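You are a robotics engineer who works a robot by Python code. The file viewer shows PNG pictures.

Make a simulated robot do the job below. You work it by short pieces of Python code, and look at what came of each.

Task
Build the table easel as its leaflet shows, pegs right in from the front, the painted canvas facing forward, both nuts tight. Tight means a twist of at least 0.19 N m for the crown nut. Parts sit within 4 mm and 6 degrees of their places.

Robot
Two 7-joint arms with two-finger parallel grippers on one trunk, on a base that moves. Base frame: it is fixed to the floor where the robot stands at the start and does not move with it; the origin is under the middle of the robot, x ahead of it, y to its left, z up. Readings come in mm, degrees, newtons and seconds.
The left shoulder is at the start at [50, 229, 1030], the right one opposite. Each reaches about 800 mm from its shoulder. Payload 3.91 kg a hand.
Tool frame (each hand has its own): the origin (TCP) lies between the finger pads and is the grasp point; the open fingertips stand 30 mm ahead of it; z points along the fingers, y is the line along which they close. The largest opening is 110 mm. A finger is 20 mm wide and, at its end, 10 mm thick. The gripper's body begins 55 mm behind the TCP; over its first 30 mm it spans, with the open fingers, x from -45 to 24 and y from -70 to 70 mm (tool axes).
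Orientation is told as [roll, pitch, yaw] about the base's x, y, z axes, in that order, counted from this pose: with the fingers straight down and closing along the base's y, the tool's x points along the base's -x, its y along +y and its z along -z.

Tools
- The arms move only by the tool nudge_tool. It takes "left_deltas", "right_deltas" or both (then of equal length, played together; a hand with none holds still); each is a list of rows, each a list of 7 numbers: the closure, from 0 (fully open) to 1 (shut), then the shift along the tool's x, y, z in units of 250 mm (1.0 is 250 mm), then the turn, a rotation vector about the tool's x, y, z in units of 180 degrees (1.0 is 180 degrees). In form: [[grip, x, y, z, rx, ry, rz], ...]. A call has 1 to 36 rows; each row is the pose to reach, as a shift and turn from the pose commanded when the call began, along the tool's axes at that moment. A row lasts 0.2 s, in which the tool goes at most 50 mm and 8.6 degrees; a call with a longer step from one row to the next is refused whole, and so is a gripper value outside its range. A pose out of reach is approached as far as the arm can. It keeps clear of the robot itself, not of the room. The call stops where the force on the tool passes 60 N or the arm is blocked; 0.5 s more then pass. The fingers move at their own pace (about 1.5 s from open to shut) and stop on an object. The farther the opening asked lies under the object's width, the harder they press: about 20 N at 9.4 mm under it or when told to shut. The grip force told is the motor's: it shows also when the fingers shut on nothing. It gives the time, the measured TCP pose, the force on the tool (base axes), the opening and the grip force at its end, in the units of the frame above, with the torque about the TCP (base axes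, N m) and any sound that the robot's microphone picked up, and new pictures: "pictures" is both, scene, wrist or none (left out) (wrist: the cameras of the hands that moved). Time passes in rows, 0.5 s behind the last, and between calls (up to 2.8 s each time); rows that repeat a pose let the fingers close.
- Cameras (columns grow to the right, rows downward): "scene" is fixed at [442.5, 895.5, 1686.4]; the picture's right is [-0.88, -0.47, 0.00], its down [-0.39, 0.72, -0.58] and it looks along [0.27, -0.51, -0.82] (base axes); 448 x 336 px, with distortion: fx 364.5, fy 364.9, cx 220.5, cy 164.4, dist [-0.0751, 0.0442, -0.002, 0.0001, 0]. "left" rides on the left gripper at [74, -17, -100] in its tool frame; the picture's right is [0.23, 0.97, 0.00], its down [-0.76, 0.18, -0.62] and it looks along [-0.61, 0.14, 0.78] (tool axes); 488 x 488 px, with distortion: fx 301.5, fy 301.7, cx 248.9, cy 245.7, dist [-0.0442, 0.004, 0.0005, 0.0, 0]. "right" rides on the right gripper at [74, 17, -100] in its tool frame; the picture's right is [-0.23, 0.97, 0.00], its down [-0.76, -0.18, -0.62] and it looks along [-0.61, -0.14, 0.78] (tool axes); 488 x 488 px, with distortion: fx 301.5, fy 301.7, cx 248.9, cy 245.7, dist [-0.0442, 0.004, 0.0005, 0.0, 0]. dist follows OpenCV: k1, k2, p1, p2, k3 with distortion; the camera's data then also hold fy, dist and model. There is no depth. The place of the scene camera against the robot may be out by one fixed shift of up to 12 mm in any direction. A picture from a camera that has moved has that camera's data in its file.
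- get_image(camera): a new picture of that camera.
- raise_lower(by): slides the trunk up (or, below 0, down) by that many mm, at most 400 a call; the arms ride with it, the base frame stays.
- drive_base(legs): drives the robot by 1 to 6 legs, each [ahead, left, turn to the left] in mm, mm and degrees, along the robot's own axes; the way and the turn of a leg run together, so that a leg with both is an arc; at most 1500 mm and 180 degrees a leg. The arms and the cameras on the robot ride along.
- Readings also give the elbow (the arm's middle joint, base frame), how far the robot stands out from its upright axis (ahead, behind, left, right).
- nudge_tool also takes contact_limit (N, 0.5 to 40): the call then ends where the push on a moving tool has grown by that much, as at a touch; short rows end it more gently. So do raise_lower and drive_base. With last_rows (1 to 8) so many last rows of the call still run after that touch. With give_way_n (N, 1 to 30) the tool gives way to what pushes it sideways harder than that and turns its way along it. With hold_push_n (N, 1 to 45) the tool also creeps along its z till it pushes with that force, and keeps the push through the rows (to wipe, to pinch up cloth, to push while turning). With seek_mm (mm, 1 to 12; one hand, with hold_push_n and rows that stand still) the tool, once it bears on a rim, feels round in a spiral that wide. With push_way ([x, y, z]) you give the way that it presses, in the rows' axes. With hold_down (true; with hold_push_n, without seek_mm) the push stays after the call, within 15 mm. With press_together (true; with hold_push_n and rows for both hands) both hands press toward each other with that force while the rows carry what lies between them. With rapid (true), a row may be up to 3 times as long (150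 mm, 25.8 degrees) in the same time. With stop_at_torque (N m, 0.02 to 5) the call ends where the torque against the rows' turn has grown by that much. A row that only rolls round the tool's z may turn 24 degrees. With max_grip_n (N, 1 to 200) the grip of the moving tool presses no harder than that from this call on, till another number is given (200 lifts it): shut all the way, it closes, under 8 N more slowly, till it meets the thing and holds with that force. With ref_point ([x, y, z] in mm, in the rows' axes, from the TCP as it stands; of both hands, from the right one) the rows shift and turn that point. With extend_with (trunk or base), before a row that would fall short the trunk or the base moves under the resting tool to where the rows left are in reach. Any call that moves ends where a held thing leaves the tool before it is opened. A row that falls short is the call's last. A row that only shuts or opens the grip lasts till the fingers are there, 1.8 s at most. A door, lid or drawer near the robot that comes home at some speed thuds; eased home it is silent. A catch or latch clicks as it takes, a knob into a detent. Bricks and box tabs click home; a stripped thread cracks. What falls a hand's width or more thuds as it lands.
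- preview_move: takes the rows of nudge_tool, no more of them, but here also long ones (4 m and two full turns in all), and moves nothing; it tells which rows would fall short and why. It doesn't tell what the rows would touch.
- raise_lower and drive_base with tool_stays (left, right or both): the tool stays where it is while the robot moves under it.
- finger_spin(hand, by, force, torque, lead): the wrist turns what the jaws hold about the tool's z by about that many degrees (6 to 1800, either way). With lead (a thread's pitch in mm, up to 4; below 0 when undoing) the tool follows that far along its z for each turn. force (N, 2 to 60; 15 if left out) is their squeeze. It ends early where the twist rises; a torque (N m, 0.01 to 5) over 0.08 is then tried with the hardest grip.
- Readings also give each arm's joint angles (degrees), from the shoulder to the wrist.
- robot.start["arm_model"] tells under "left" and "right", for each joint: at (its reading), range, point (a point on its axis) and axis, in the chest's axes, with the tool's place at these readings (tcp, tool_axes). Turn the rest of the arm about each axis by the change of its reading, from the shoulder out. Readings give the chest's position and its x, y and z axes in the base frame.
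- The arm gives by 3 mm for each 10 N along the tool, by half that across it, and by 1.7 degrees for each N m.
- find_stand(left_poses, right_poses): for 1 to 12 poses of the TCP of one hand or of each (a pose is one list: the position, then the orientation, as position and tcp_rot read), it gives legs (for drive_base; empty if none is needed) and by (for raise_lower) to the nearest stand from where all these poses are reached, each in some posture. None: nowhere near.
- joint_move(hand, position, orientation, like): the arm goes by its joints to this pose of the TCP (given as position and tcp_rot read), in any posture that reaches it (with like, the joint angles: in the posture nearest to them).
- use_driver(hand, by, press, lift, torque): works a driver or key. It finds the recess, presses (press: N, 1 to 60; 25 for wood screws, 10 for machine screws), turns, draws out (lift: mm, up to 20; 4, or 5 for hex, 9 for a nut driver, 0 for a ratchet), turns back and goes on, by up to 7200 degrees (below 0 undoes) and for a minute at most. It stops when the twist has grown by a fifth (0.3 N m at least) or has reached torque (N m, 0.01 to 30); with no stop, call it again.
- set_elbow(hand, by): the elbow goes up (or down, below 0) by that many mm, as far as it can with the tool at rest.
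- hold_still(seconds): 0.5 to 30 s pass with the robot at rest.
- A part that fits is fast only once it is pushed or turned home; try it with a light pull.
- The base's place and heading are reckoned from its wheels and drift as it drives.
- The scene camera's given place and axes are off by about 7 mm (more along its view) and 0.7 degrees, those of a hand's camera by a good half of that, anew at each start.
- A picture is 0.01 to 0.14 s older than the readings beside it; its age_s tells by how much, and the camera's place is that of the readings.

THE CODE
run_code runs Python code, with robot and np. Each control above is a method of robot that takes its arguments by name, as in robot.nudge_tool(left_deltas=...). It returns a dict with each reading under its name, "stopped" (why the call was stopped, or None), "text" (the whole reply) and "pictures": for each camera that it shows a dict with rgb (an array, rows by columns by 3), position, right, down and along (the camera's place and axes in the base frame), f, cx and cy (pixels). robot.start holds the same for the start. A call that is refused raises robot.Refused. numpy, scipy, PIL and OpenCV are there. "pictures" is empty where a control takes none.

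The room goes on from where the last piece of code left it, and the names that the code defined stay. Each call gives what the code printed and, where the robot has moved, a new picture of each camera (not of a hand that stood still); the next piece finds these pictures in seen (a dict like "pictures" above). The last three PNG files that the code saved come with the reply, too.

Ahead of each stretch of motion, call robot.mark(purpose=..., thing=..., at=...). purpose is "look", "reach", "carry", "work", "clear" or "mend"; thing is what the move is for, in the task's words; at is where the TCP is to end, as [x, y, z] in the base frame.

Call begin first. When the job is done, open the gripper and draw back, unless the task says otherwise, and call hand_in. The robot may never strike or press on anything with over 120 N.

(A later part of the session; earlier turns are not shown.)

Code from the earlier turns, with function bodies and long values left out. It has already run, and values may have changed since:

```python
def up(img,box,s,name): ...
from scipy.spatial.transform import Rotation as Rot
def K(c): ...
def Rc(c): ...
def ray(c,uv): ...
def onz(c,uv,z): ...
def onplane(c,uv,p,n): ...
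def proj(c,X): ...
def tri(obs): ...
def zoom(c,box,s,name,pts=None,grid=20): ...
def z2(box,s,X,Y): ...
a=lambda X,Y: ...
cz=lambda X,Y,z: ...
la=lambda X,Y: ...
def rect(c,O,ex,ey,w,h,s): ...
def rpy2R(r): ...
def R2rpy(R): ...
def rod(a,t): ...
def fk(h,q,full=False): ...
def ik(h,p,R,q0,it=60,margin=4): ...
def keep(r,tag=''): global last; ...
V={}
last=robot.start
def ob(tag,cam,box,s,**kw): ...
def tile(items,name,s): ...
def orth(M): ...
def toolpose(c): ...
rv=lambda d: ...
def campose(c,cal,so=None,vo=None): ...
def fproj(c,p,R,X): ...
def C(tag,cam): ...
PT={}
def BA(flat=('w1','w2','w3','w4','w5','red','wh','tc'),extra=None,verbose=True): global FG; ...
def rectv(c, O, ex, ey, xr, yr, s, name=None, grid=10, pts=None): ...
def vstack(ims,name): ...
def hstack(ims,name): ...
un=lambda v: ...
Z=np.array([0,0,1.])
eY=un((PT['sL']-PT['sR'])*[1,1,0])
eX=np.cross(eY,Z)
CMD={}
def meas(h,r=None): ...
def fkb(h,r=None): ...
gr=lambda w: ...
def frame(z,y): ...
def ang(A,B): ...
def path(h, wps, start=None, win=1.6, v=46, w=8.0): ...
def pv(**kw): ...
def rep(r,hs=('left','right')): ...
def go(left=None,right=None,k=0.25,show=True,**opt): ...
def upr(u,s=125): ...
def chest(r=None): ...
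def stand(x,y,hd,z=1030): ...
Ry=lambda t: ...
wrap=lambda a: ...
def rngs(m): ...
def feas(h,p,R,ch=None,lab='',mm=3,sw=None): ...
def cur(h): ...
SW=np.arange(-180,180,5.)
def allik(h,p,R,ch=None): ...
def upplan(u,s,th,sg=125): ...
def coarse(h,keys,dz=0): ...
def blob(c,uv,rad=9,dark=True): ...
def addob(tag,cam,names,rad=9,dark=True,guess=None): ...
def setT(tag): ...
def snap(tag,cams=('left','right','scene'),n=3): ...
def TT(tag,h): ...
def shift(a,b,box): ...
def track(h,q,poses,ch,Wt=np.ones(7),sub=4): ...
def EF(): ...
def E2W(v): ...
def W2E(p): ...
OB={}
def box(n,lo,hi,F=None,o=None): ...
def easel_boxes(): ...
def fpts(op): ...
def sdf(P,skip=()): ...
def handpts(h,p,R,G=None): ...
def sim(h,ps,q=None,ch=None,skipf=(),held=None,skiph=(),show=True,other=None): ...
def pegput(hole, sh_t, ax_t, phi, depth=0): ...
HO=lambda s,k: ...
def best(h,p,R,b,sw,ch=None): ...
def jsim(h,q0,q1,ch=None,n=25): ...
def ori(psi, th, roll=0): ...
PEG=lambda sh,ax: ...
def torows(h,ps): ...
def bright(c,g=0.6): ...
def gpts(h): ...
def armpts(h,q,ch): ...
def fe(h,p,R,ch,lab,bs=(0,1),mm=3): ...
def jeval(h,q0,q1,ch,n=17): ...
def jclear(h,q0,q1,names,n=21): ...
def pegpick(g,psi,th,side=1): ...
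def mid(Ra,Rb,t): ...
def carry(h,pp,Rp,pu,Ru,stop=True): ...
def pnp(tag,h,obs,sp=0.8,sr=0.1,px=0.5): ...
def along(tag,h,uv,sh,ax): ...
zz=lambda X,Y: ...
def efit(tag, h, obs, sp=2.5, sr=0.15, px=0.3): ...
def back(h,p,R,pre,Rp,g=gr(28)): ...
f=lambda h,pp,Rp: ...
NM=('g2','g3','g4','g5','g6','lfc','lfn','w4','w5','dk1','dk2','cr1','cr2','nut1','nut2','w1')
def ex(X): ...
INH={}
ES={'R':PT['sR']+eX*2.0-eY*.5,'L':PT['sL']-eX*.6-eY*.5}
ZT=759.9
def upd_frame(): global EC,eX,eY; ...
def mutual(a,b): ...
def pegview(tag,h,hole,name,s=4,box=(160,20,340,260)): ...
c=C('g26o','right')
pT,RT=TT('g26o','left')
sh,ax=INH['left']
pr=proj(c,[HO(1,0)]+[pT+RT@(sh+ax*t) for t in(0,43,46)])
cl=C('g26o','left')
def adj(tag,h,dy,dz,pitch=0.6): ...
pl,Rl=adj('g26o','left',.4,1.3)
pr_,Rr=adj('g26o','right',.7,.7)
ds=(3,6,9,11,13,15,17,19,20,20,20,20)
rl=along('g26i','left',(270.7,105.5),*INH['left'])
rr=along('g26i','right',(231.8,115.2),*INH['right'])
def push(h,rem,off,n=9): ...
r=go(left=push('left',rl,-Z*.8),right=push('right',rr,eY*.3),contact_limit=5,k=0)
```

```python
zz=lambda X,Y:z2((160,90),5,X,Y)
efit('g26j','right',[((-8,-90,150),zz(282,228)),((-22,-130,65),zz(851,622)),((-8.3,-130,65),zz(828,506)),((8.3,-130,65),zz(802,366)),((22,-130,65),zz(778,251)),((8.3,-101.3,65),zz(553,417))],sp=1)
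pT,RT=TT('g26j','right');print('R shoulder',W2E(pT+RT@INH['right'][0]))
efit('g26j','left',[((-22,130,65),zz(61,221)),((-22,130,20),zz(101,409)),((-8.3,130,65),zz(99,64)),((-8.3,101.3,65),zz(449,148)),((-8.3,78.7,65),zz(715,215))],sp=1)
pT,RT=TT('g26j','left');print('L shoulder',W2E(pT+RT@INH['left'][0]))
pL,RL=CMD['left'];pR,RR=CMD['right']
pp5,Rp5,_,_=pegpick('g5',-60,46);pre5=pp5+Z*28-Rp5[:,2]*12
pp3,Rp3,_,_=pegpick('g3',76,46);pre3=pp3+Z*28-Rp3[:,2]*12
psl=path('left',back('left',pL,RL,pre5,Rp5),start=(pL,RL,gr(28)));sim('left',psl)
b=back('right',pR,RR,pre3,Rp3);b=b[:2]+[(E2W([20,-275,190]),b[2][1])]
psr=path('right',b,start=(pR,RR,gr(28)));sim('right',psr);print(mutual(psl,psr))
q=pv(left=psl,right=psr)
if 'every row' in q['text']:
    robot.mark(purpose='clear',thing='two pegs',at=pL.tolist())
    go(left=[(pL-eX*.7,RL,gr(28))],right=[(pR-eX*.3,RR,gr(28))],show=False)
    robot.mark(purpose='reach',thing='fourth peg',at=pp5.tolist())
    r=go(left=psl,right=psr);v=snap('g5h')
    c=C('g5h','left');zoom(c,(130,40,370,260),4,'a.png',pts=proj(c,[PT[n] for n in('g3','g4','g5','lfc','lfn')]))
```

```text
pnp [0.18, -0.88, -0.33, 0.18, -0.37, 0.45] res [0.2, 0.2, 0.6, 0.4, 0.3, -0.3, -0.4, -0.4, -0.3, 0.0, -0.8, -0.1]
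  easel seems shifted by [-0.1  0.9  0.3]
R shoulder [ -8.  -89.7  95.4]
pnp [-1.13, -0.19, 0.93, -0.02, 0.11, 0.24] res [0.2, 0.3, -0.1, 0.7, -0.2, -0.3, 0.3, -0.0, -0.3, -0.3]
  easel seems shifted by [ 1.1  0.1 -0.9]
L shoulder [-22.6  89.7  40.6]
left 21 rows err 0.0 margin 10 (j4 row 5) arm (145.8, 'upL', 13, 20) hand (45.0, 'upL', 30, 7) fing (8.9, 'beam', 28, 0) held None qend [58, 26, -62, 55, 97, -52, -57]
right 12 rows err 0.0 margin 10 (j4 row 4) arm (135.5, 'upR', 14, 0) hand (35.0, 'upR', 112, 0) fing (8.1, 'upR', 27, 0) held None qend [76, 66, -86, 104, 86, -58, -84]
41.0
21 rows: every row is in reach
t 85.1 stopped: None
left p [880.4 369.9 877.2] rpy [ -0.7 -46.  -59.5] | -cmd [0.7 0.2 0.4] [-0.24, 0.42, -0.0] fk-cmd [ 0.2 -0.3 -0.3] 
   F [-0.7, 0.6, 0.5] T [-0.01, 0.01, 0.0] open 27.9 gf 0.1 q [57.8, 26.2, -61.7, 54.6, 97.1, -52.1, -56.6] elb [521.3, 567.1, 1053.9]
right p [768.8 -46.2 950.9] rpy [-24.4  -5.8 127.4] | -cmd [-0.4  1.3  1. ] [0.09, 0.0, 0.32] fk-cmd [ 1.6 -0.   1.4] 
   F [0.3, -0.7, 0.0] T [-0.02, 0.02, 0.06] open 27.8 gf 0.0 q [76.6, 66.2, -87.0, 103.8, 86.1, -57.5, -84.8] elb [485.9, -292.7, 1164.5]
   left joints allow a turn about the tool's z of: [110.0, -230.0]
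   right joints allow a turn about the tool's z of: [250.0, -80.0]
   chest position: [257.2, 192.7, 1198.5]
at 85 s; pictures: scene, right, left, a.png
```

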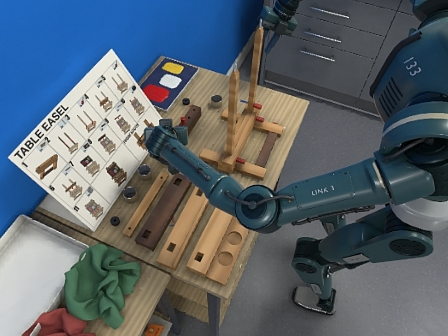

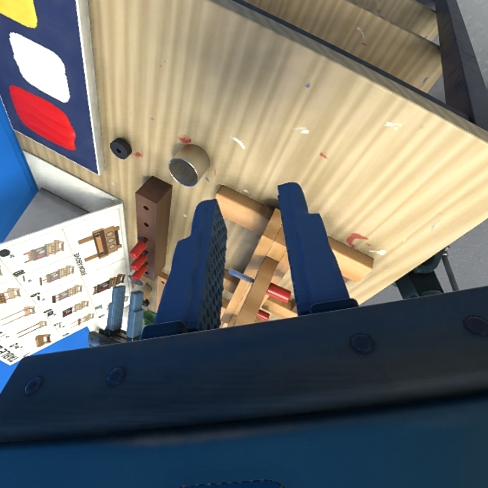

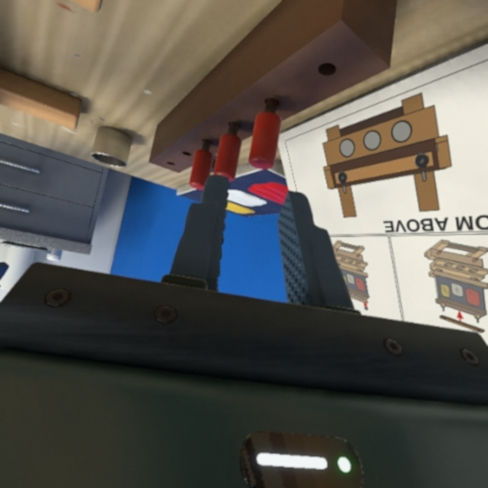

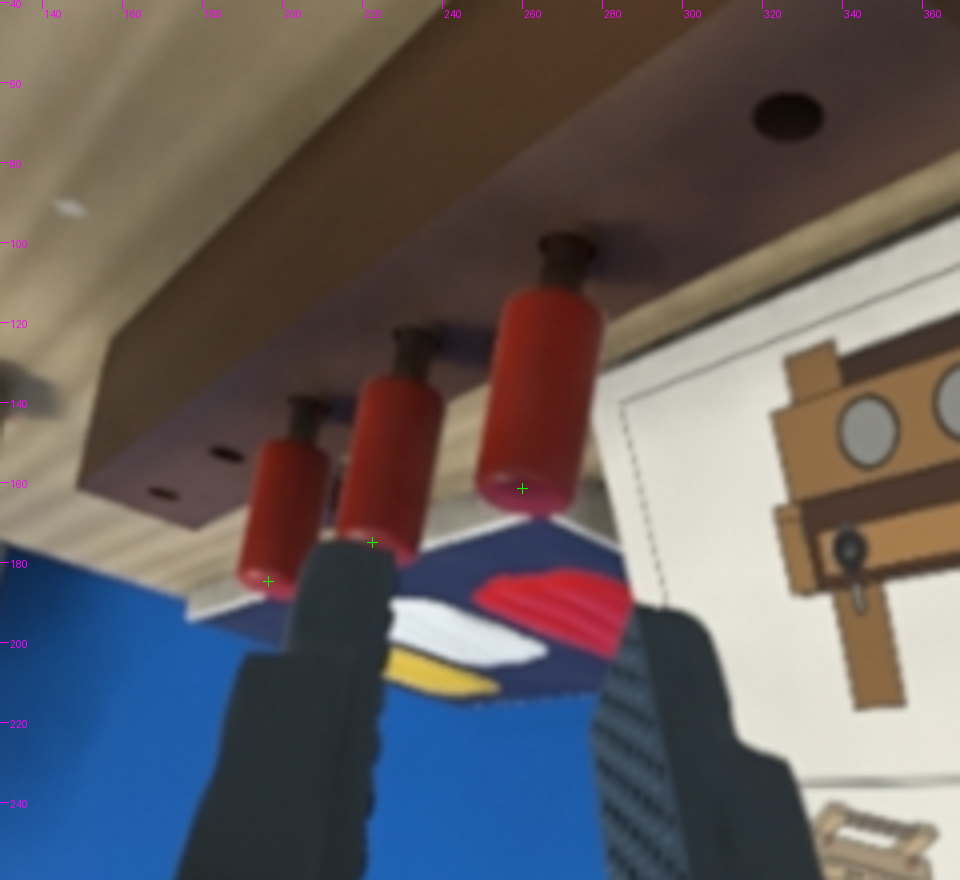

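```python
ES['L']=ES['L']+eX*.6;ES['R']=ES['R']+eY*.3;upd_frame()
pT,RT=TT('g5h','left');CMD['left']=((pT+CMD['left'][0])/2,orth(RT+CMD['left'][1]))
a_=f('left',pp5,Rp5);r=go(left=a_+[(pp5,Rp5,1.)]);v=snap('g5g',('left',))
c=C('g5g','left');obs=[]
for n,rad,dk in(('w5',7,False),('lfn',8,True),('lfc',9,False)):
    g=proj(c,PT[n])[0];b=blob(c,g,rad,dk);print(n,g,np.array(b))
zoom(c,(80,90,440,260),4,'a.png',pts=proj(c,[PT[n] for n in NM]))
```

```text
t 86.6 stopped: None
left p [885.2 361.2 839.7] rpy [  0.3 -46.2 -60.2] | -cmd [ 1.2 -1.1 -0.7] [-0.07, -0.28, 0.02] fk-cmd [ 0.6 -1.7 -0.8] 
   F [0.7, -0.8, 0.2] T [0.04, 0.01, -0.02] open 12.9 gf 19.6 q [55.8, 21.2, -60.4, 46.3, 97.6, -50.3, -63.5] elb [527.4, 539.8, 1040.5]
   left joints allow a turn about the tool's z of: [100.0, -240.0]
   chest position: [257.2, 192.7, 1198.5]
w5 [132.4 127.6] [130.  126.7]
lfn [427.2 214.1] [427.4 214.6]
lfc [404.9 180.9] [405. 181.]
at 87 s; pictures: scene, left, a.png
```

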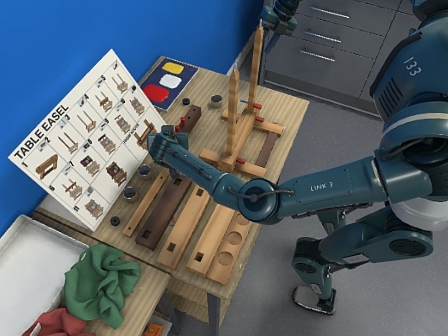

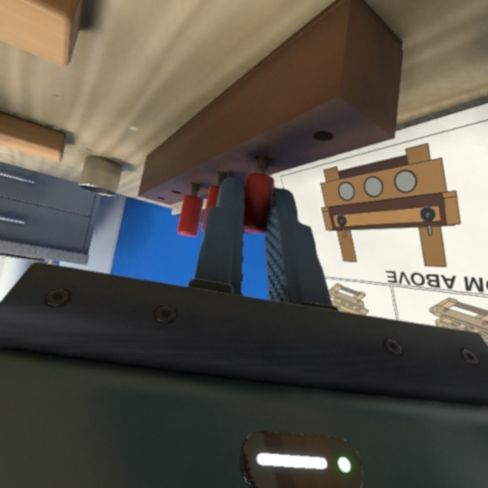

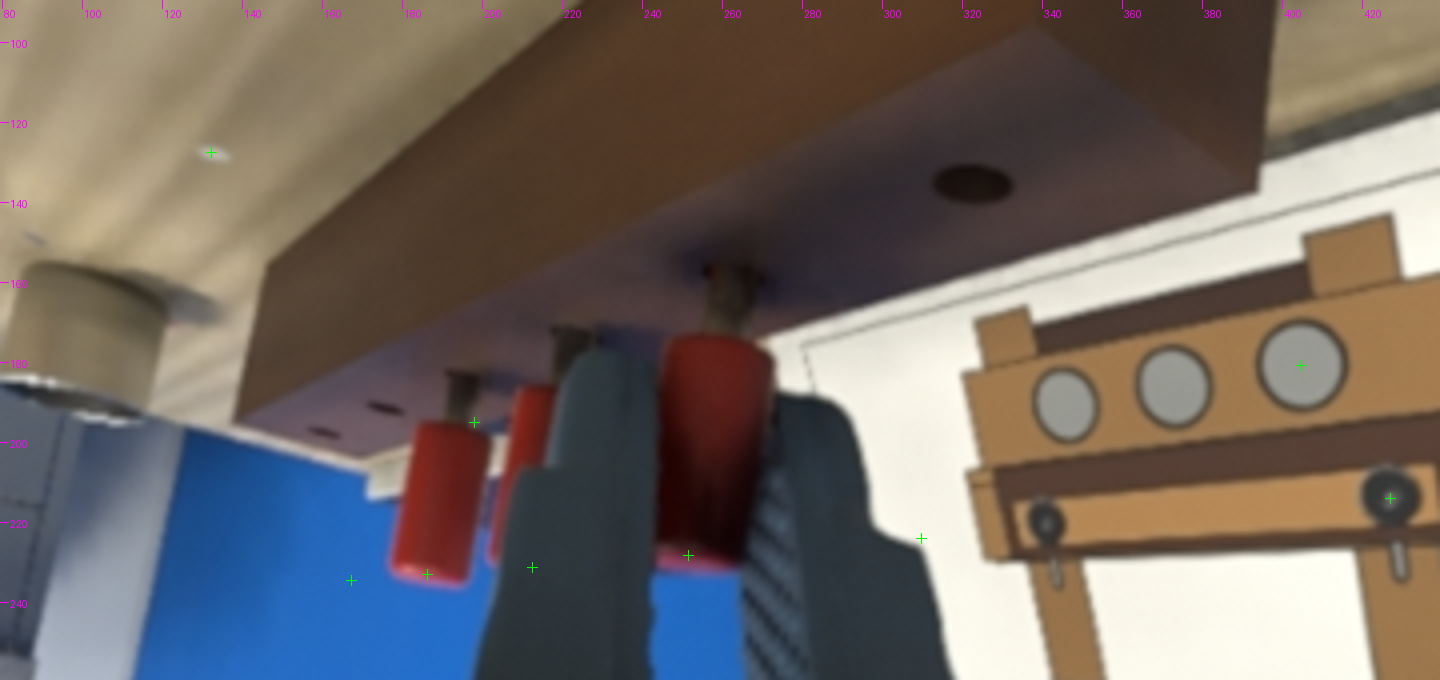

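```python
zz=lambda X,Y:z2((80,90),4,X,Y)
pnp('g5g','left',[(PT['w5'],zz(213,154)),(PT['lfn'],zz(1391,497)),(PT['lfc'],zz(1302,365)),(PT['g3'],zz(429,575)),(PT['g6']-Z*35,zz(973,184)),(PT['g2']-Z*35,zz(385,408))])
def inhand(tag,h,g):
    pT,RT=TT(tag,h);s_=RT.T@(np.r_[PT[g][:2],809.6]-pT);a_=RT.T@(-Z);print(h,s_,a_.round(3).tolist());s_[1]=0;a_[1]=0;INH[h]=(s_,un(a_));CMD[h]=((pT+CMD[h][0])/2,orth(RT+CMD[h][1]))
inhand('g5g','left','g5')
pul,Rul=pegput(HO(1,1)+Z*.4,*INH['left'],0,-58)
psl=path('left',carry('left',*CMD['left'],pul,Rul));sim('left',psl,skipf=('pegs',),held=PEG(*INH['left']),skiph=('pegs','rack','table'))
q=pv(left=psl+[(pul+eX*58,Rul,1)])
if 'every row' in q['text']:
    robot.mark(purpose='carry',thing='fourth peg',at=(pul+eX*58).tolist())
    r=go(left=psl);v=snap('g5o')
    pegview('g5o','left',HO(1,1),'a.png')
    c=C('g5o','right');pT,RT=TT('g5o','left');sh,ax=INH['left'];print(proj(c,[pT+RT@(sh+ax*46),HO(1,1)]))
    print(blob(V['g5o']['left'],proj(C('g5o','left'),HO(1,1))[0],10),proj(C('g5o','left'),HO(1,1)))
```

```text
pnp [-0.27, 0.08, 0.04, 0.01, -0.05, -0.0] res [-0.1, -0.2, -0.0, 0.3, -0.1, 0.1, -0.1, 0.0, -0.0, -0.3, 0.4, 0.2]
left [12.3  0.1 30.8] [0.72, -0.003, 0.693]
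left 23 rows err 0.0 margin 8 (j4 row 16) arm (135.9, 'upL', 13, 0) hand (41.1, 'pegs', 84, 0) fing (20.1, 'rack', 19, 0) held (5.0, 'upL', 2, 22) qend [57, 31, -103, 127, 6, -95, -78]
24 rows: every row is in reach
t 91.6 stopped: None
left p [616.2 304.5 868.9] rpy [  -0.1   43.8 -174.2] | -cmd [ 0.1  0.6 -0.1] [0.06, 0.11, 0.06] fk-cmd [ 0.5 -0.1  1.3] 
   F [-0.4, -0.1, 0.0] T [0.0, 0.0, 0.0] open 12.8 gf 19.8 q [58.1, 31.2, -103.8, 127.5, 7.0, -95.0, -76.7] elb [508.1, 586.2, 1049.3]
   left joints allow a turn about the tool's z of: [140.0, -220.0]
   chest position: [257.2, 192.7, 1198.4]
left tip [-20.3  90.6  95.8] axis [1.0, 0.002, -0.0] T-cmd [-0.4  0.4  0.3]
[[240.3 340.9]
 [233.5 336.8]]
(np.float64(280.710034901152), np.float64(71.4293266142024)) [[279.2  70.4]]
at 92 s; pictures: scene, left, a.png
```

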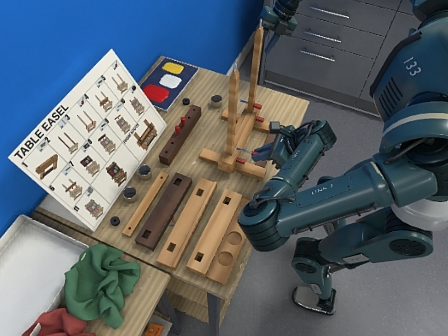

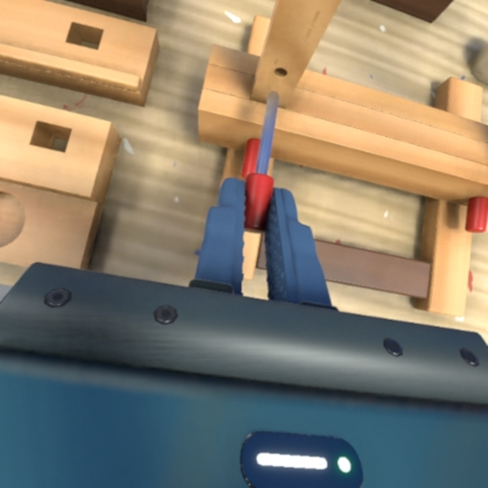

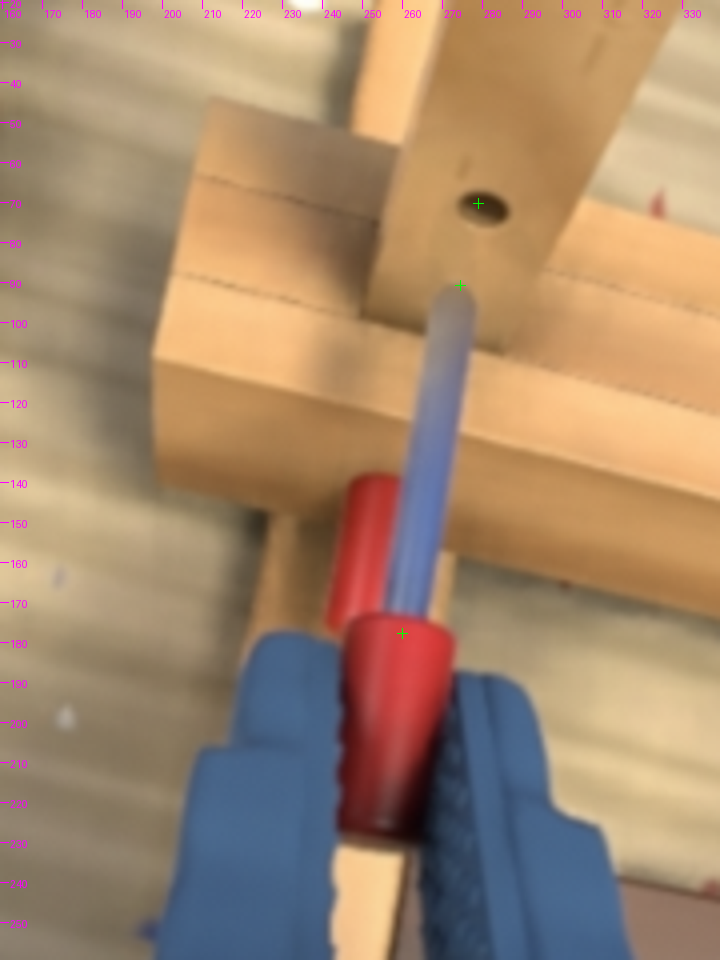

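```python
pl,Rl=adj('g5o','left',-1.6,-.4,pitch=.3)
ds=(3,6,9,11,13,15,17,19,20,20,20,20)
robot.mark(purpose='work',thing='fourth peg',at=(pl+eX*58).tolist())
r=go(left=[(pl+eX*d,Rl,1) for d in ds],contact_limit=4,k=0)
print(r.get('left_mean force'))
v=snap('g5i',('left',));pegview('g5i','left',HO(1,1),'a.png')
```

```text
t 93.8 stopped: stopped in row 8 (left hand): the force on the tool changed by as much as was asked; the commanded pose now lies on the row's line, as far along as the tool got
left p [631.2 304.2 869.9] rpy [  -0.1   43.8 -174.1] | -cmd [-4.5 -0.5  1.3] [-0.0, 0.39, 0.05] fk-cmd [-4.3 -1.   0.8] 
   F [-0.4, 0.6, 0.0] T [0.0, 0.02, 0.03] open 12.8 gf 20.1 q [58.9, 31.1, -102.7, 125.2, 8.5, -92.9, -77.8] elb [511.5, 586.8, 1052.1]
   left joints allow a turn about the tool's z of: [140.0, -220.0]
   chest position: [257.2, 192.7, 1198.4]
   stopped in row 8 (left hand): the force on the tool changed by as much as was asked; the commanded pose now lies on the row's line, as far along as the tool got
None
left tip [-5.5 89.1 95.8] axis [1.0, 0.004, -0.002] T-cmd [-0.6  0.2 -0.2]
at 94 s; pictures: scene, left, a.png
```

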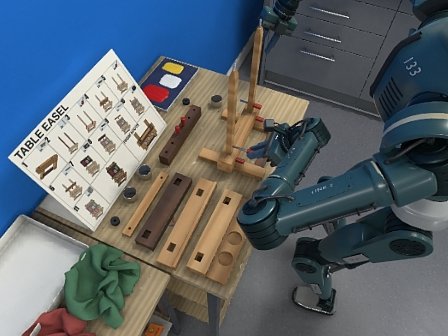

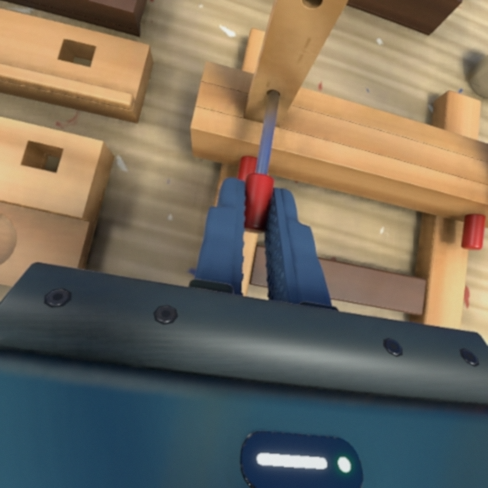

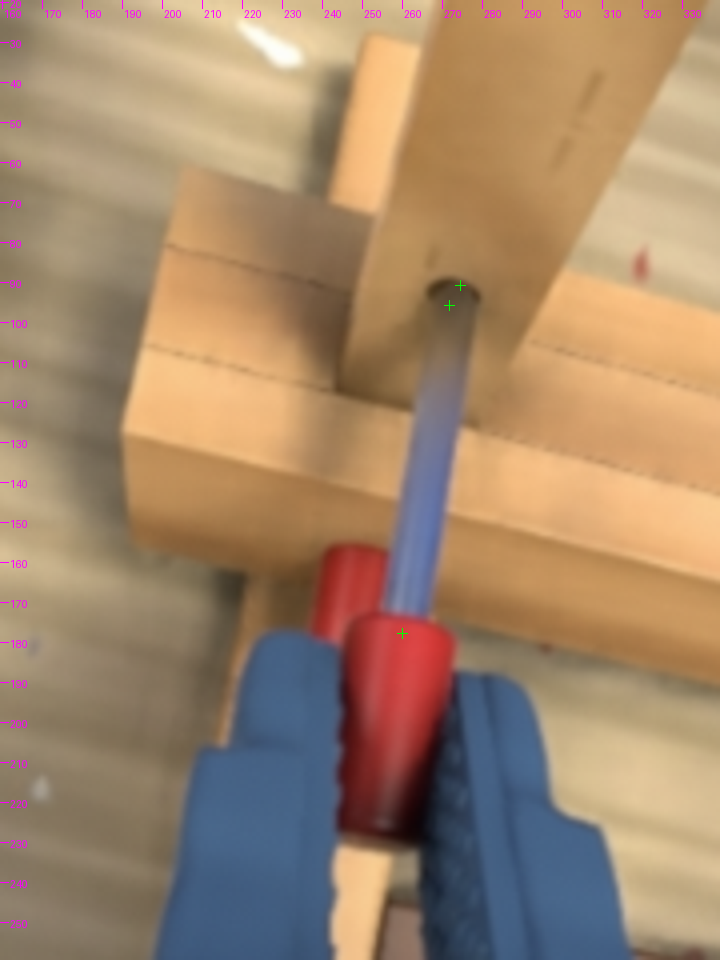

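```python
pT,RT=TT('g5i','left');CMD['left']=(pT,RT)
r=go(left=[(pT+Z*1.0+eX*d,RT,1) for d in(0,1,2,3,4,5,5,5,5)],contact_limit=8,k=0)
print(r.get('left_mean force'))
v=snap('g5j',('left',));pegview('g5j','left',HO(1,1),'a.png',box=(220,60,320,140),s=8)
```

```text
t 95.7 stopped: None
left p [637.  304.4 869.7] rpy [  -0.5   44.3 -174.6] | -cmd [ 1.3 -0.2 -0.7] [0.32, -0.45, -0.3] fk-cmd [ 0.5 -0.5 -0.8] 
   F [0.0, 0.5, -0.2] T [0.03, 0.05, 0.06] open 12.8 gf 19.9 q [59.2, 31.1, -102.7, 124.6, 8.3, -92.3, -78.2] elb [509.3, 582.7, 1052.5]
   left joints allow a turn about the tool's z of: [140.0, -220.0]
   chest position: [257.2, 192.8, 1198.4]
[-0.46, 1.01, -0.12]
left tip [-0.3 88.8 96.5] axis [1.0, 0.001, 0.005] T-cmd [ 0.1 -0.  -0.8]
at 96 s; pictures: scene, left, a.png
```

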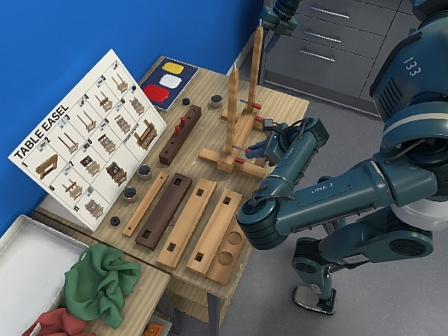

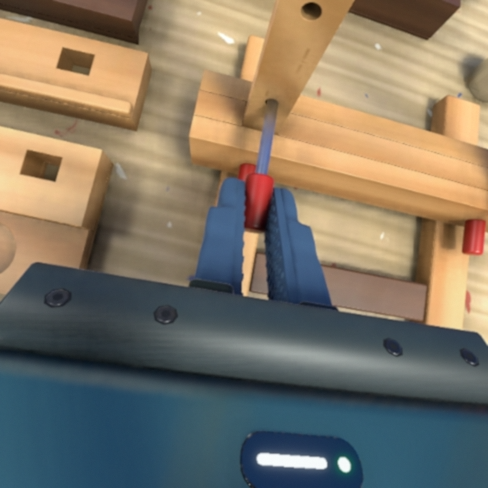

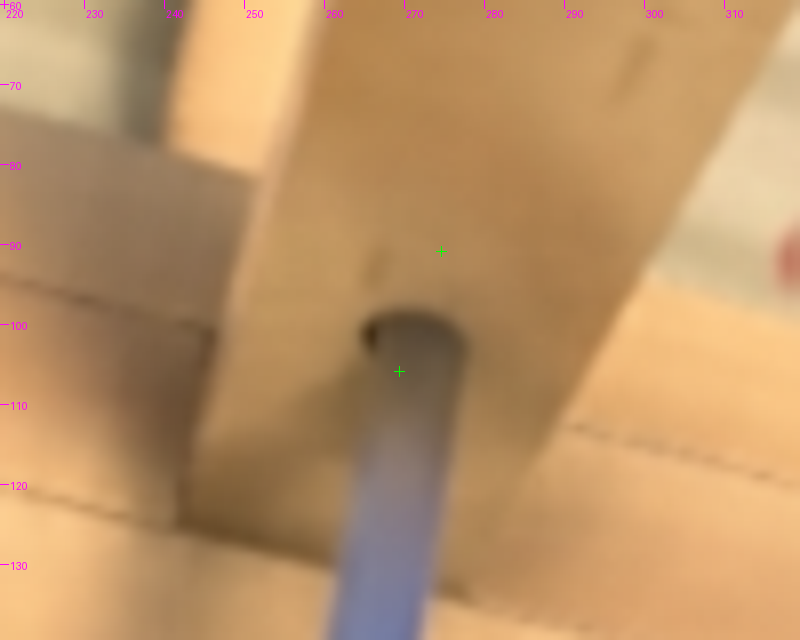

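```python
rl=along('g5j','left',(271,102.3),*INH['left']);print(rl)
r=go(left=push('left',rl,eY*.5),contact_limit=5,k=0);print(r.get('left_mean force'))
v=snap('g5k');pegview('g5k','left',HO(1,1),'a.png',box=(160,90,340,260),s=5)
BAR={}
for n,a,b in(('tray','tray1','tray2'),('ledge','led1','led2'),('dark','dk1','dk2'),('crown','cr1','cr2')):
    y=un((PT[b]-PT[a])*[1,1,0]);BAR[n]=((PT[a]+PT[b])/2,np.stack([np.cross(y,Z),y,Z],1));print(n,BAR[n][0],W2E(BAR[n][0]),np.degrees(np.arctan2(-y[0],y[1])).round(2))
o_,F=BAR['tray'];ims=[rectv(C('s1','left'),o_,-F[:,1],F[:,0],(-150,150),(-110,45),4.5)]
o_,F=BAR['ledge'];ims.append(rectv(C('s1','left'),o_,-F[:,1],F[:,0],(-150,150),(-50,40),4.5))
vstack(ims,'b.png')
o_,F=BAR['tray'];ims=[rectv(C(t,'left'),o_-F[:,1]*120,F[:,0],Z,(-110,40),(-35,15),6,grid=5) for t in('g26o','g5o')]
o_,F=BAR['ledge'];ims+=[rectv(C(t,'left'),o_-F[:,1]*130,F[:,0],Z,(-60,40),(-30,20),6,grid=5) for t in('g26j',)]
vstack(ims,'c.png')
```

```text
39.55777044893945
t 98.7 stopped: None
left p [676.5 310.4 870. ] rpy [  -0.4   44.3 -174.7] | -cmd [ 0.5  1.2 -0.4] [0.25, -0.46, -0.47] fk-cmd [-0.1 -0.1 -0.7] 
   F [0.0, -0.6, -0.6] T [0.03, 0.04, 0.0] open 12.8 gf 20.1 q [61.5, 31.5, -100.4, 118.8, 11.8, -86.1, -81.4] elb [514.8, 590.5, 1063.3]
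   left joints allow a turn about the tool's z of: [130.0, -230.0]
   chest position: [257.2, 192.7, 1198.4]
[-0.04, 0.35, -0.48]
left tip [40.  89.5 96.2] axis [1.0, -0.001, 0.005] T-cmd [-0.2  0.3 -1. ]
tray [647.8 533.4 787.7] [-41.4 315.1  27.8] 4.06
ledge [728.1 542.4 779.8] [ 39.3 315.9  19.9] 5.36
dark [802.5 544.1 784. ] [113.6 310.1  24.1] 3.99
crown [857.5 547.7 771. ] [168.6 308.2  11.1] 4.07
at 99 s; pictures: scene, left, a.png, b.png, c.png
```

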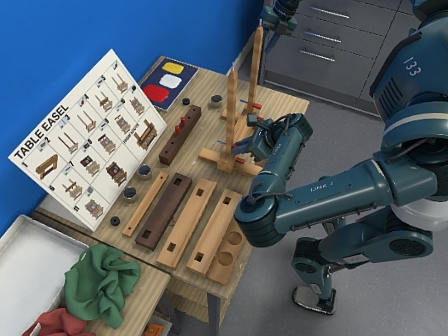

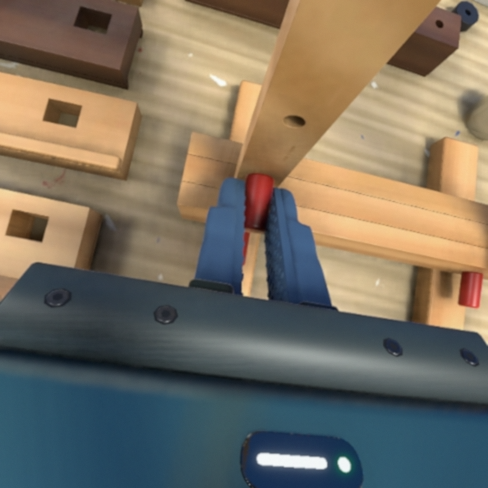

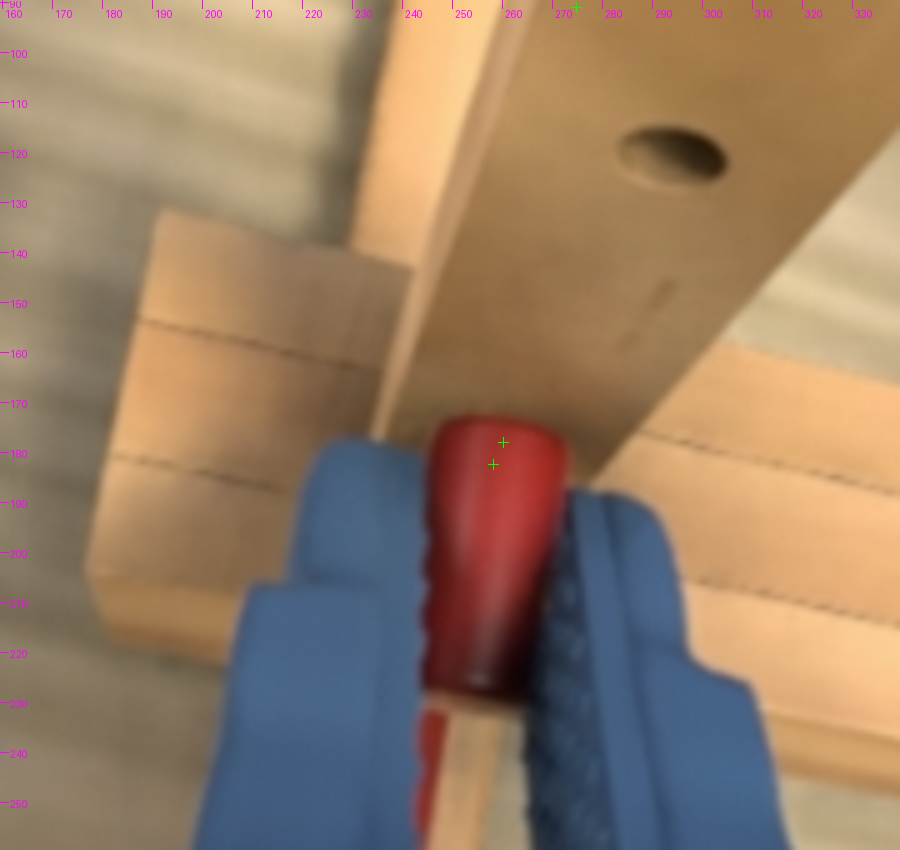

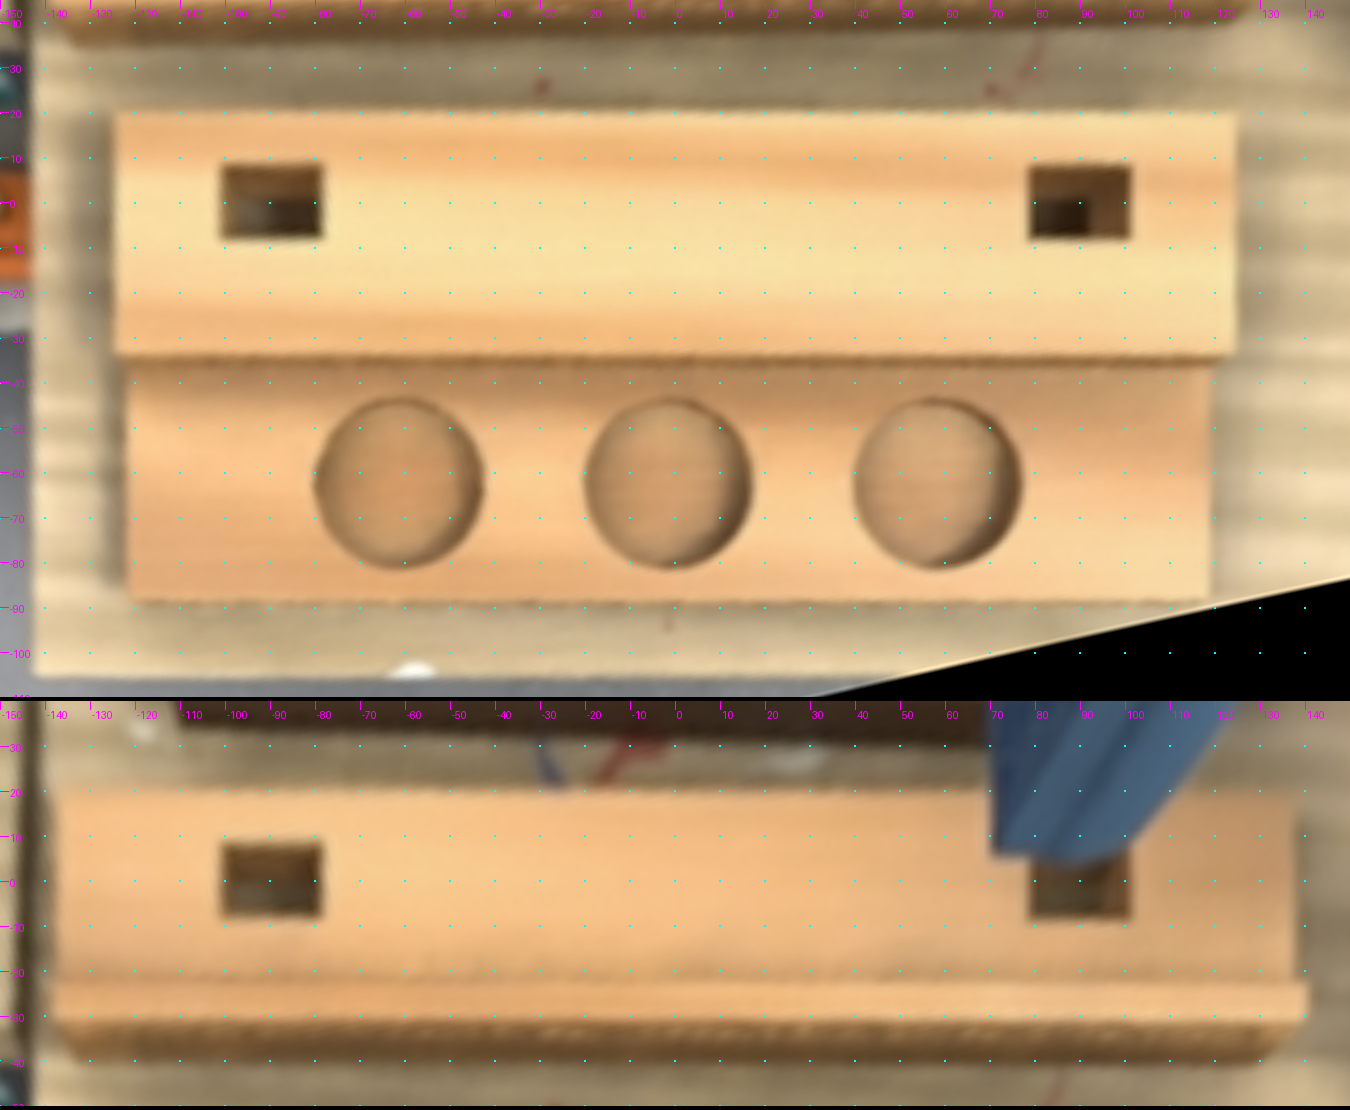

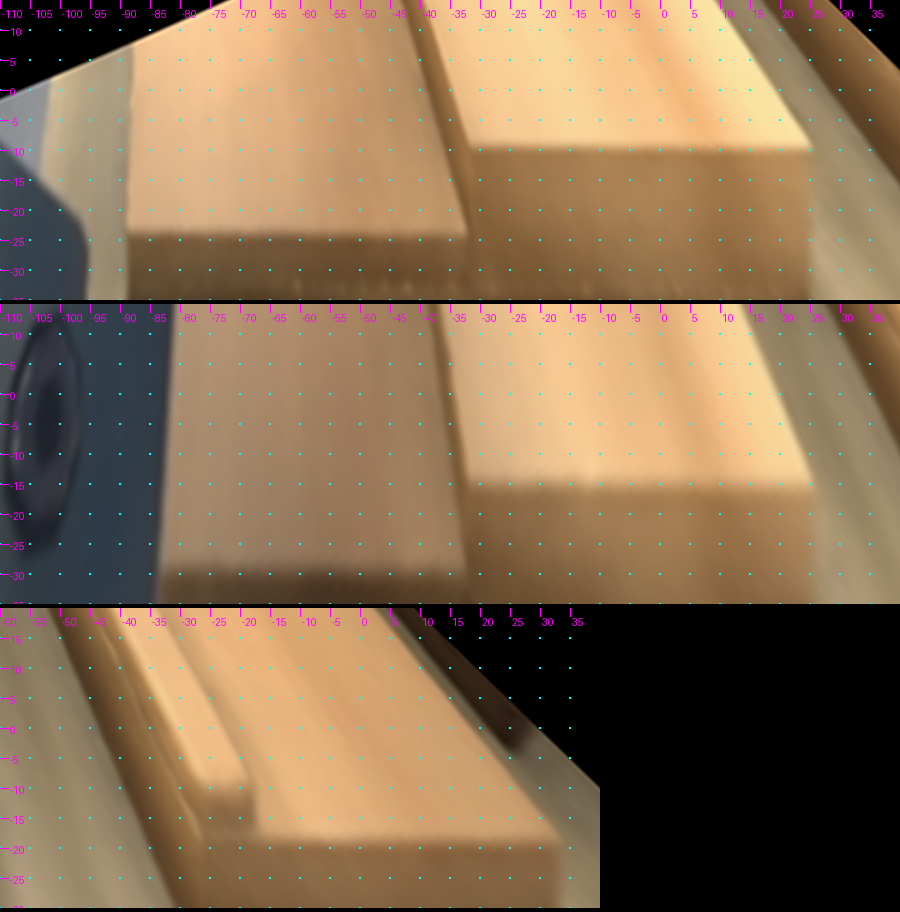

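```python
zz=lambda X,Y:z2((160,90),5,X,Y)
efit('g5k','left',[((-8,90,150),zz(673,155)),((-22,130,65),zz(87,575)),((-8.3,130,65),zz(113,456)),((8.3,130,65),zz(139,319)),((22,130,65),zz(162,209))],sp=2,sr=.1)
pT,RT=TT('g5k','left');print('L shoulder',W2E(pT+RT@INH['left'][0]))
ES['L']=ES['L']+eX*1.7-eY*.5;ES['R']=ES['R']-eY*.5;upd_frame()
OB.pop('bars');
for n,(x0,x1,L,H) in dict(tray=(-88,20,125,28),ledge=(-32,20,138,28),dark=(-32,20,125,24),crown=(-11,11,106,11)).items():
    o_,F=BAR[n];box(n,[x0,-L,0],[x1,L,H],F,np.r_[o_[:2],ZT])
box('pegs',[172,15,40],[188,80,76]);box('pegL',[-47,83,33],[38,97,102]);box('pegR',[-47,-97,33],[38,-83,102])
def gpts(h):
    sg=1 if h=='right' else -1;P=[]
    for x in(-24,0,24):
        for y in np.linspace(-70,70,15):
            for z in(-55,-75,-95): P.append((x,y,z,0))
    P+=[(-45,y,z,0) for y in(-24,0,24) for z in(-58,-80,-105)]
    P+=[(0,0,z,37) for z in(-115,-135,-155)]+[(0,0,-190,45),(81,19*sg,-109,18),(58,14*sg,-118,8),(42,10*sg,-124,8),(70,15*sg,-132,4)]
    return np.array(P,float)
def bargrasp(n,xc,tipz,off=14,yaw=-90):
    o_,F=BAR[n];o_=np.r_[o_[:2],ZT];R=frame(-Z,F[:,0]*(1 if yaw<0 else -1))
    p=o_+F@np.array([xc,-off if yaw<0 else off,tipz+30]);return p,R,R.T@(o_-p),R.T@F
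def barput(z,ot,Ft,dx=0,dy=0):
    R=EF()@Ft.T;return E2W([dx,dy,z])-R@ot,R
pg,Rg,ot,Ft=bargrasp('tray',-7,15.5)
pL,RL=CMD['left']
w=[(pL-eX*28+Z*22,RL,None,.6),(E2W([-95,190,170]),mid(RL,Rg,.4),gr(50)),(pg+Z*75,Rg,gr(70)),(pg+Z*40,Rg,None,.5)]
ps1=path('left',w,start=(pL,RL,gr(28)));s1=sim('left',ps1)
pt,Rt=barput(400,ot,Ft);pe,_=barput(101.5,ot,Ft)
w2=[(pg,Rg,1),(pg+Z*40,Rg),(pg+Z*330-eY*40,Rt),(pt+eY*190+Z*15,Rt),(pt+Z*15,Rt),(pt,Rt)]
ps2=path('left',w2,start=ps1[-1]);s2=sim('left',ps2,q=s1['q'],skipf=('tray',))
ps3=path('left',[(pe,Rt)],start=ps2[-1]);s3=sim('left',ps3,q=s2['q'])
for x,e in s1['tr'][::4]+s2['tr'][::3]+s3['tr']: print(x.round(),end='')
print();pv(left=ps1[::2]+ps2[::2]+ps3)
print([sdf(armpts('left',x,chest()))[0] for x,e in s3['tr']])
```

```text
pnp [-2.37, 0.38, -0.95, 0.57, -0.42, -0.07] res [0.2, 0.5, 0.1, -0.4, -0.4, 0.0, -0.0, -0.2, -0.1, -0.4]
  easel seems shifted by [ 2.3 -0.6  1. ]
L shoulder [-8.2 90.3 95.3]
left 17 rows err 0.0 margin 9 (j4 row 6) arm (133.1, 'upL', 14, 0) hand (36.1, 'upL', 148, 0) fing (5.8, 'pegL', 9, 1) held None qend [48, 59, -68, 106, 66, -81, -47]
left 17 rows err 0.0 margin 2 (j6 row 10) arm (165.6, 'upL', 9, 16) hand (94.9, 'ledge', 39, 1) fing (38.6, 'table', 0, 1) held None qend [109, 6, -79, 72, 104, -107, -19]
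left 9 rows err 0.0 margin 9 (j6 row 0) arm (-7.9, 'upL', 12, 6) hand (3.6, 'upL', 148, 4) fing (52.0, 'beam', 0, 8) held None qend [82, 9, -97, 81, 83, -80, -16]
[  62.   32. -100.  120.   13.  -88.  -81.][ 60.  41. -90. 132.  25. -99. -69.][ 56.  53. -76. 131.  45. -96. -55.][ 52.  59. -68. 116.  62. -88. -48.][ 48.  59. -68. 106.  66. -81. -47.][ 47.  59. -68. 104.  65. -80. -47.][ 54.  61. -64. 111.  72. -90. -44.][  69.   58.  -57.  114.   86. -109.  -37.][  99.   48.  -72.  103.  103. -112.  -31.][ 109.   27.  -77.   86.  106. -112.  -25.][ 109.    7.  -79.   72.  105. -108.  -20.][ 108.    6.  -80.   73.  104. -106.  -19.][ 104.    8.  -82.   77.  102. -103.  -17.][101.   9. -84.  81.  99. -99. -16.][ 97.  10. -86.  83.  96. -95. -15.][ 93.  10. -89.  84.  93. -92. -15.][ 89.  10. -92.  84.  90. -88. -15.][ 86.  10. -95.  83.  86. -84. -15.][ 83.   9. -97.  82.  84. -81. -16.][ 82.   9. -97.  81.  83. -80. -16.]
27 rows: every row is in reach
[157.7, 135.1, 105.7, 74.7, 42.5, 11.3, -7.9, -7.5, -7.2]
at 99 s; pictures: scene
```

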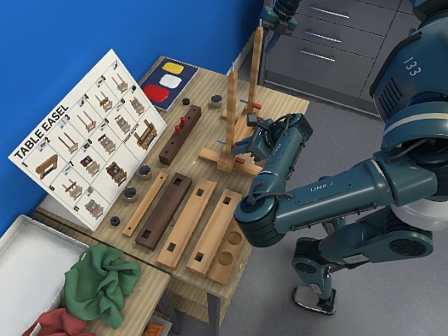

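```python
for off in(14,22):
  pg,Rg,ot,Ft=bargrasp('tray',-7,15.5,off)
  for z in(415,200,156.5,101.5):
    p_,R_=barput(z,ot,Ft);Q,mg,el=allik('left',p_,R_)
    print(off,z,[(int(SW[i]),round(mg[1,i]),round(sdf(armpts('left',Q[1,i],chest()))[0])) for i in range(len(SW)) if 90<=SW[i]<=155 and SW[i]%10==0])
Q,mg,el=allik('left',pg,Rg);print([(int(SW[i]),round(mg[1,i])) for i in range(len(SW)) if 60<=SW[i]<=155 and SW[i]%10==0])
for x in(s1['q'],s2['q'],s3['q']):
    o,A=chest();p_,R_=fk('left',x);Q,mg,el=allik('left',o+A@p_,A@R_);i=np.abs(Q[1]-x).max(1).argmin();print(SW[i],el[i])
```

```text
14 415 [(90, 6, 174), (100, 11, 190), (110, 16, 206), (120, 21, 218), (130, 26, 227), (140, 20, 234), (150, 11, 238)]
14 200 [(90, 25, 18), (100, 32, 27), (110, 31, 37), (120, 29, 44), (130, 24, 51), (140, 16, 58), (150, 9, 63)]
14 156.5 [(90, 29, -6), (100, 32, -2), (110, 30, 5), (120, 27, 14), (130, 21, 23), (140, 14, 30), (150, 6, 36)]
14 101.5 [(90, 32, -7), (100, 31, -8), (110, 29, -7), (120, 26, -4), (130, 18, 1), (140, 10, 7), (150, 3, 15)]
22 415 [(90, 6, 171), (100, 11, 189), (110, 16, 204), (120, 21, 217), (130, 25, 227), (140, 20, 234), (150, 11, 239)]
22 200 [(90, 25, 20), (100, 31, 29), (110, 30, 38), (120, 27, 48), (130, 24, 55), (140, 16, 61), (150, 9, 66)]
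22 156.5 [(90, 29, -4), (100, 31, 1), (110, 29, 8), (120, 26, 16), (130, 21, 26), (140, 14, 35), (150, 7, 42)]
22 101.5 [(90, 30, -4), (100, 29, -4), (110, 27, -2), (120, 24, -1), (130, 18, 5), (140, 11, 12), (150, 4, 21)]
[(60, 23), (70, 29), (80, 35), (90, 42), (100, 42), (110, 30), (120, 15), (130, 3), (140, -7), (150, -16)]
85.0 [ 404.9  694.  1095.4]
90.0 [ 580.5  459.6 1299.1]
90.0 [ 590.4  477.7 1146.4]
at 99 s; pictures: none, as the robot has not moved
```

```python
ims=[]
for t,q,chh in(('s1',[-9.2,127.0,29.2,95.9,128.8,-100.5,22.5],(np.array([256.3,193.6,1029.3]),chest()[1])),('g5k',last['left_joint angles'],chest()),('g5h',[57.8,26.2,-61.7,54.6,97.1,-52.1,-56.6],chest())):
    o,A=chh;p_,R_,pts,axs=fk('left',q,True);E_=o+A@pts[3];W_=o+A@pts[5];E5=o+A@pts[4];c=bright(C(t,'scene'))
    d=un(E5-W_);vv=un(W_+d*60-c['position']);n=un(np.cross(vv,d));print(t,'view.d',round(vv@d,2),'n.j6axis',round(n@(A@axs[5]),2))
    ims.append(rectv(c,W_,d,n,(-60,360),(-70,70),2.6,grid=10))
vstack(ims,'a.png')
```

```text
s1 view.d -0.2 n.j6axis -0.87
g5k view.d -0.75 n.j6axis -0.8
g5h view.d -0.59 n.j6axis -0.97
at 99 s; pictures: a.png
```

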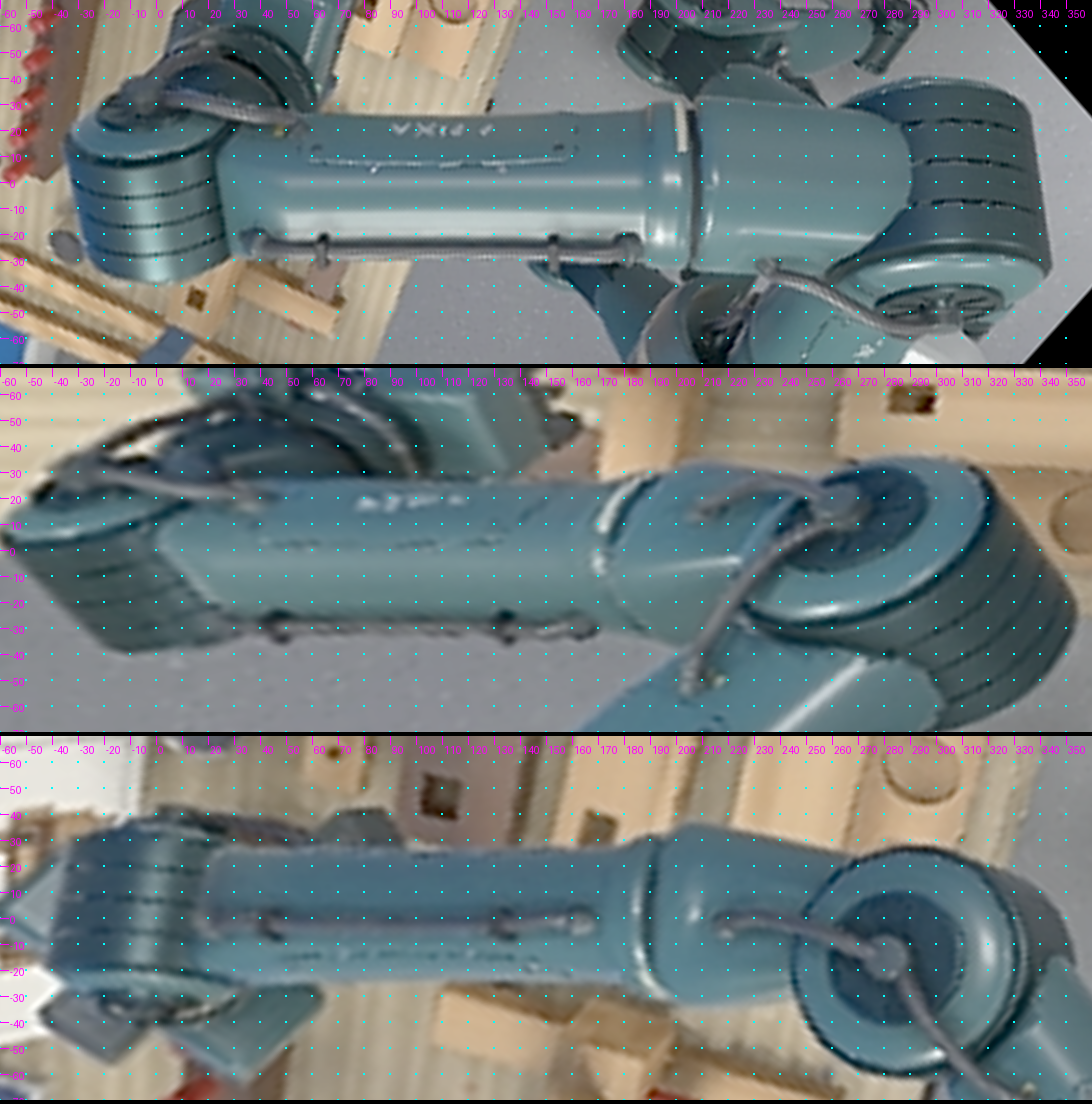

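```python
def armpts(h,q,ch):
    o,A=ch;p,R,pts,axs=fk(h,q,True);S_,E_,W_,E5=[o+A@pts[i] for i in(1,3,5,4)];d=un(E5-W_)
    return np.array([np.r_[S_+(E_-S_)*t,52] for t in np.linspace(.3,1,6)]+[np.r_[W_+d*t,29 if t<175 else 35] for t in np.arange(20,270,12)])
_eb=easel_boxes
def easel_boxes():
    _eb();box('upR',[-8,-101,20],[8,-79,365]);box('upL',[-8,79,20],[8,101,365]);box('stR',[-3,-93,365],[3,-87,388]);box('stL',[-3,87,365],[3,93,388])
easel_boxes()
for off in(14,20):
  pg,Rg,ot,Ft=bargrasp('tray',-7,15.5,off)
  for z in(156.5,101.5):
    p_,R_=barput(z,ot,Ft);Q,mg,el=allik('left',p_,R_)
    print(off,z,[(int(SW[i]),round(mg[1,i]),round(sdf(armpts('left',Q[1,i],chest()))[0])) for i in range(len(SW)) if 80<=SW[i]<=155 and SW[i]%10==0],sdf(handpts('left',p_,R_)),sdf(handpts('left',p_,R_),('upL',)))
```

```text
14 156.5 [(80, 22, 3), (90, 29, 3), (100, 32, 8), (110, 30, 17), (120, 27, 26), (130, 21, 35), (140, 14, 44), (150, 6, 52)] (3.6, 'upL', 148) (20.0, 'upR', 138)
14 101.5 [(80, 27, -2), (90, 32, -4), (100, 31, -5), (110, 29, -3), (120, 26, 3), (130, 18, 11), (140, 10, 20), (150, 3, 30)] (3.6, 'upL', 148) (20.0, 'upR', 138)
20 156.5 [(80, 22, 4), (90, 29, 5), (100, 31, 10), (110, 29, 19), (120, 26, 28), (130, 21, 38), (140, 14, 48), (150, 7, 54)] (7.5, 'upL', 148) (14.0, 'upR', 138)
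20 101.5 [(80, 28, 0), (90, 31, -2), (100, 30, -3), (110, 28, -1), (120, 25, 6), (130, 18, 14), (140, 11, 23), (150, 3, 34)] (7.5, 'upL', 148) (14.0, 'upR', 138)
at 99 s; pictures: none, as the robot has not moved
```

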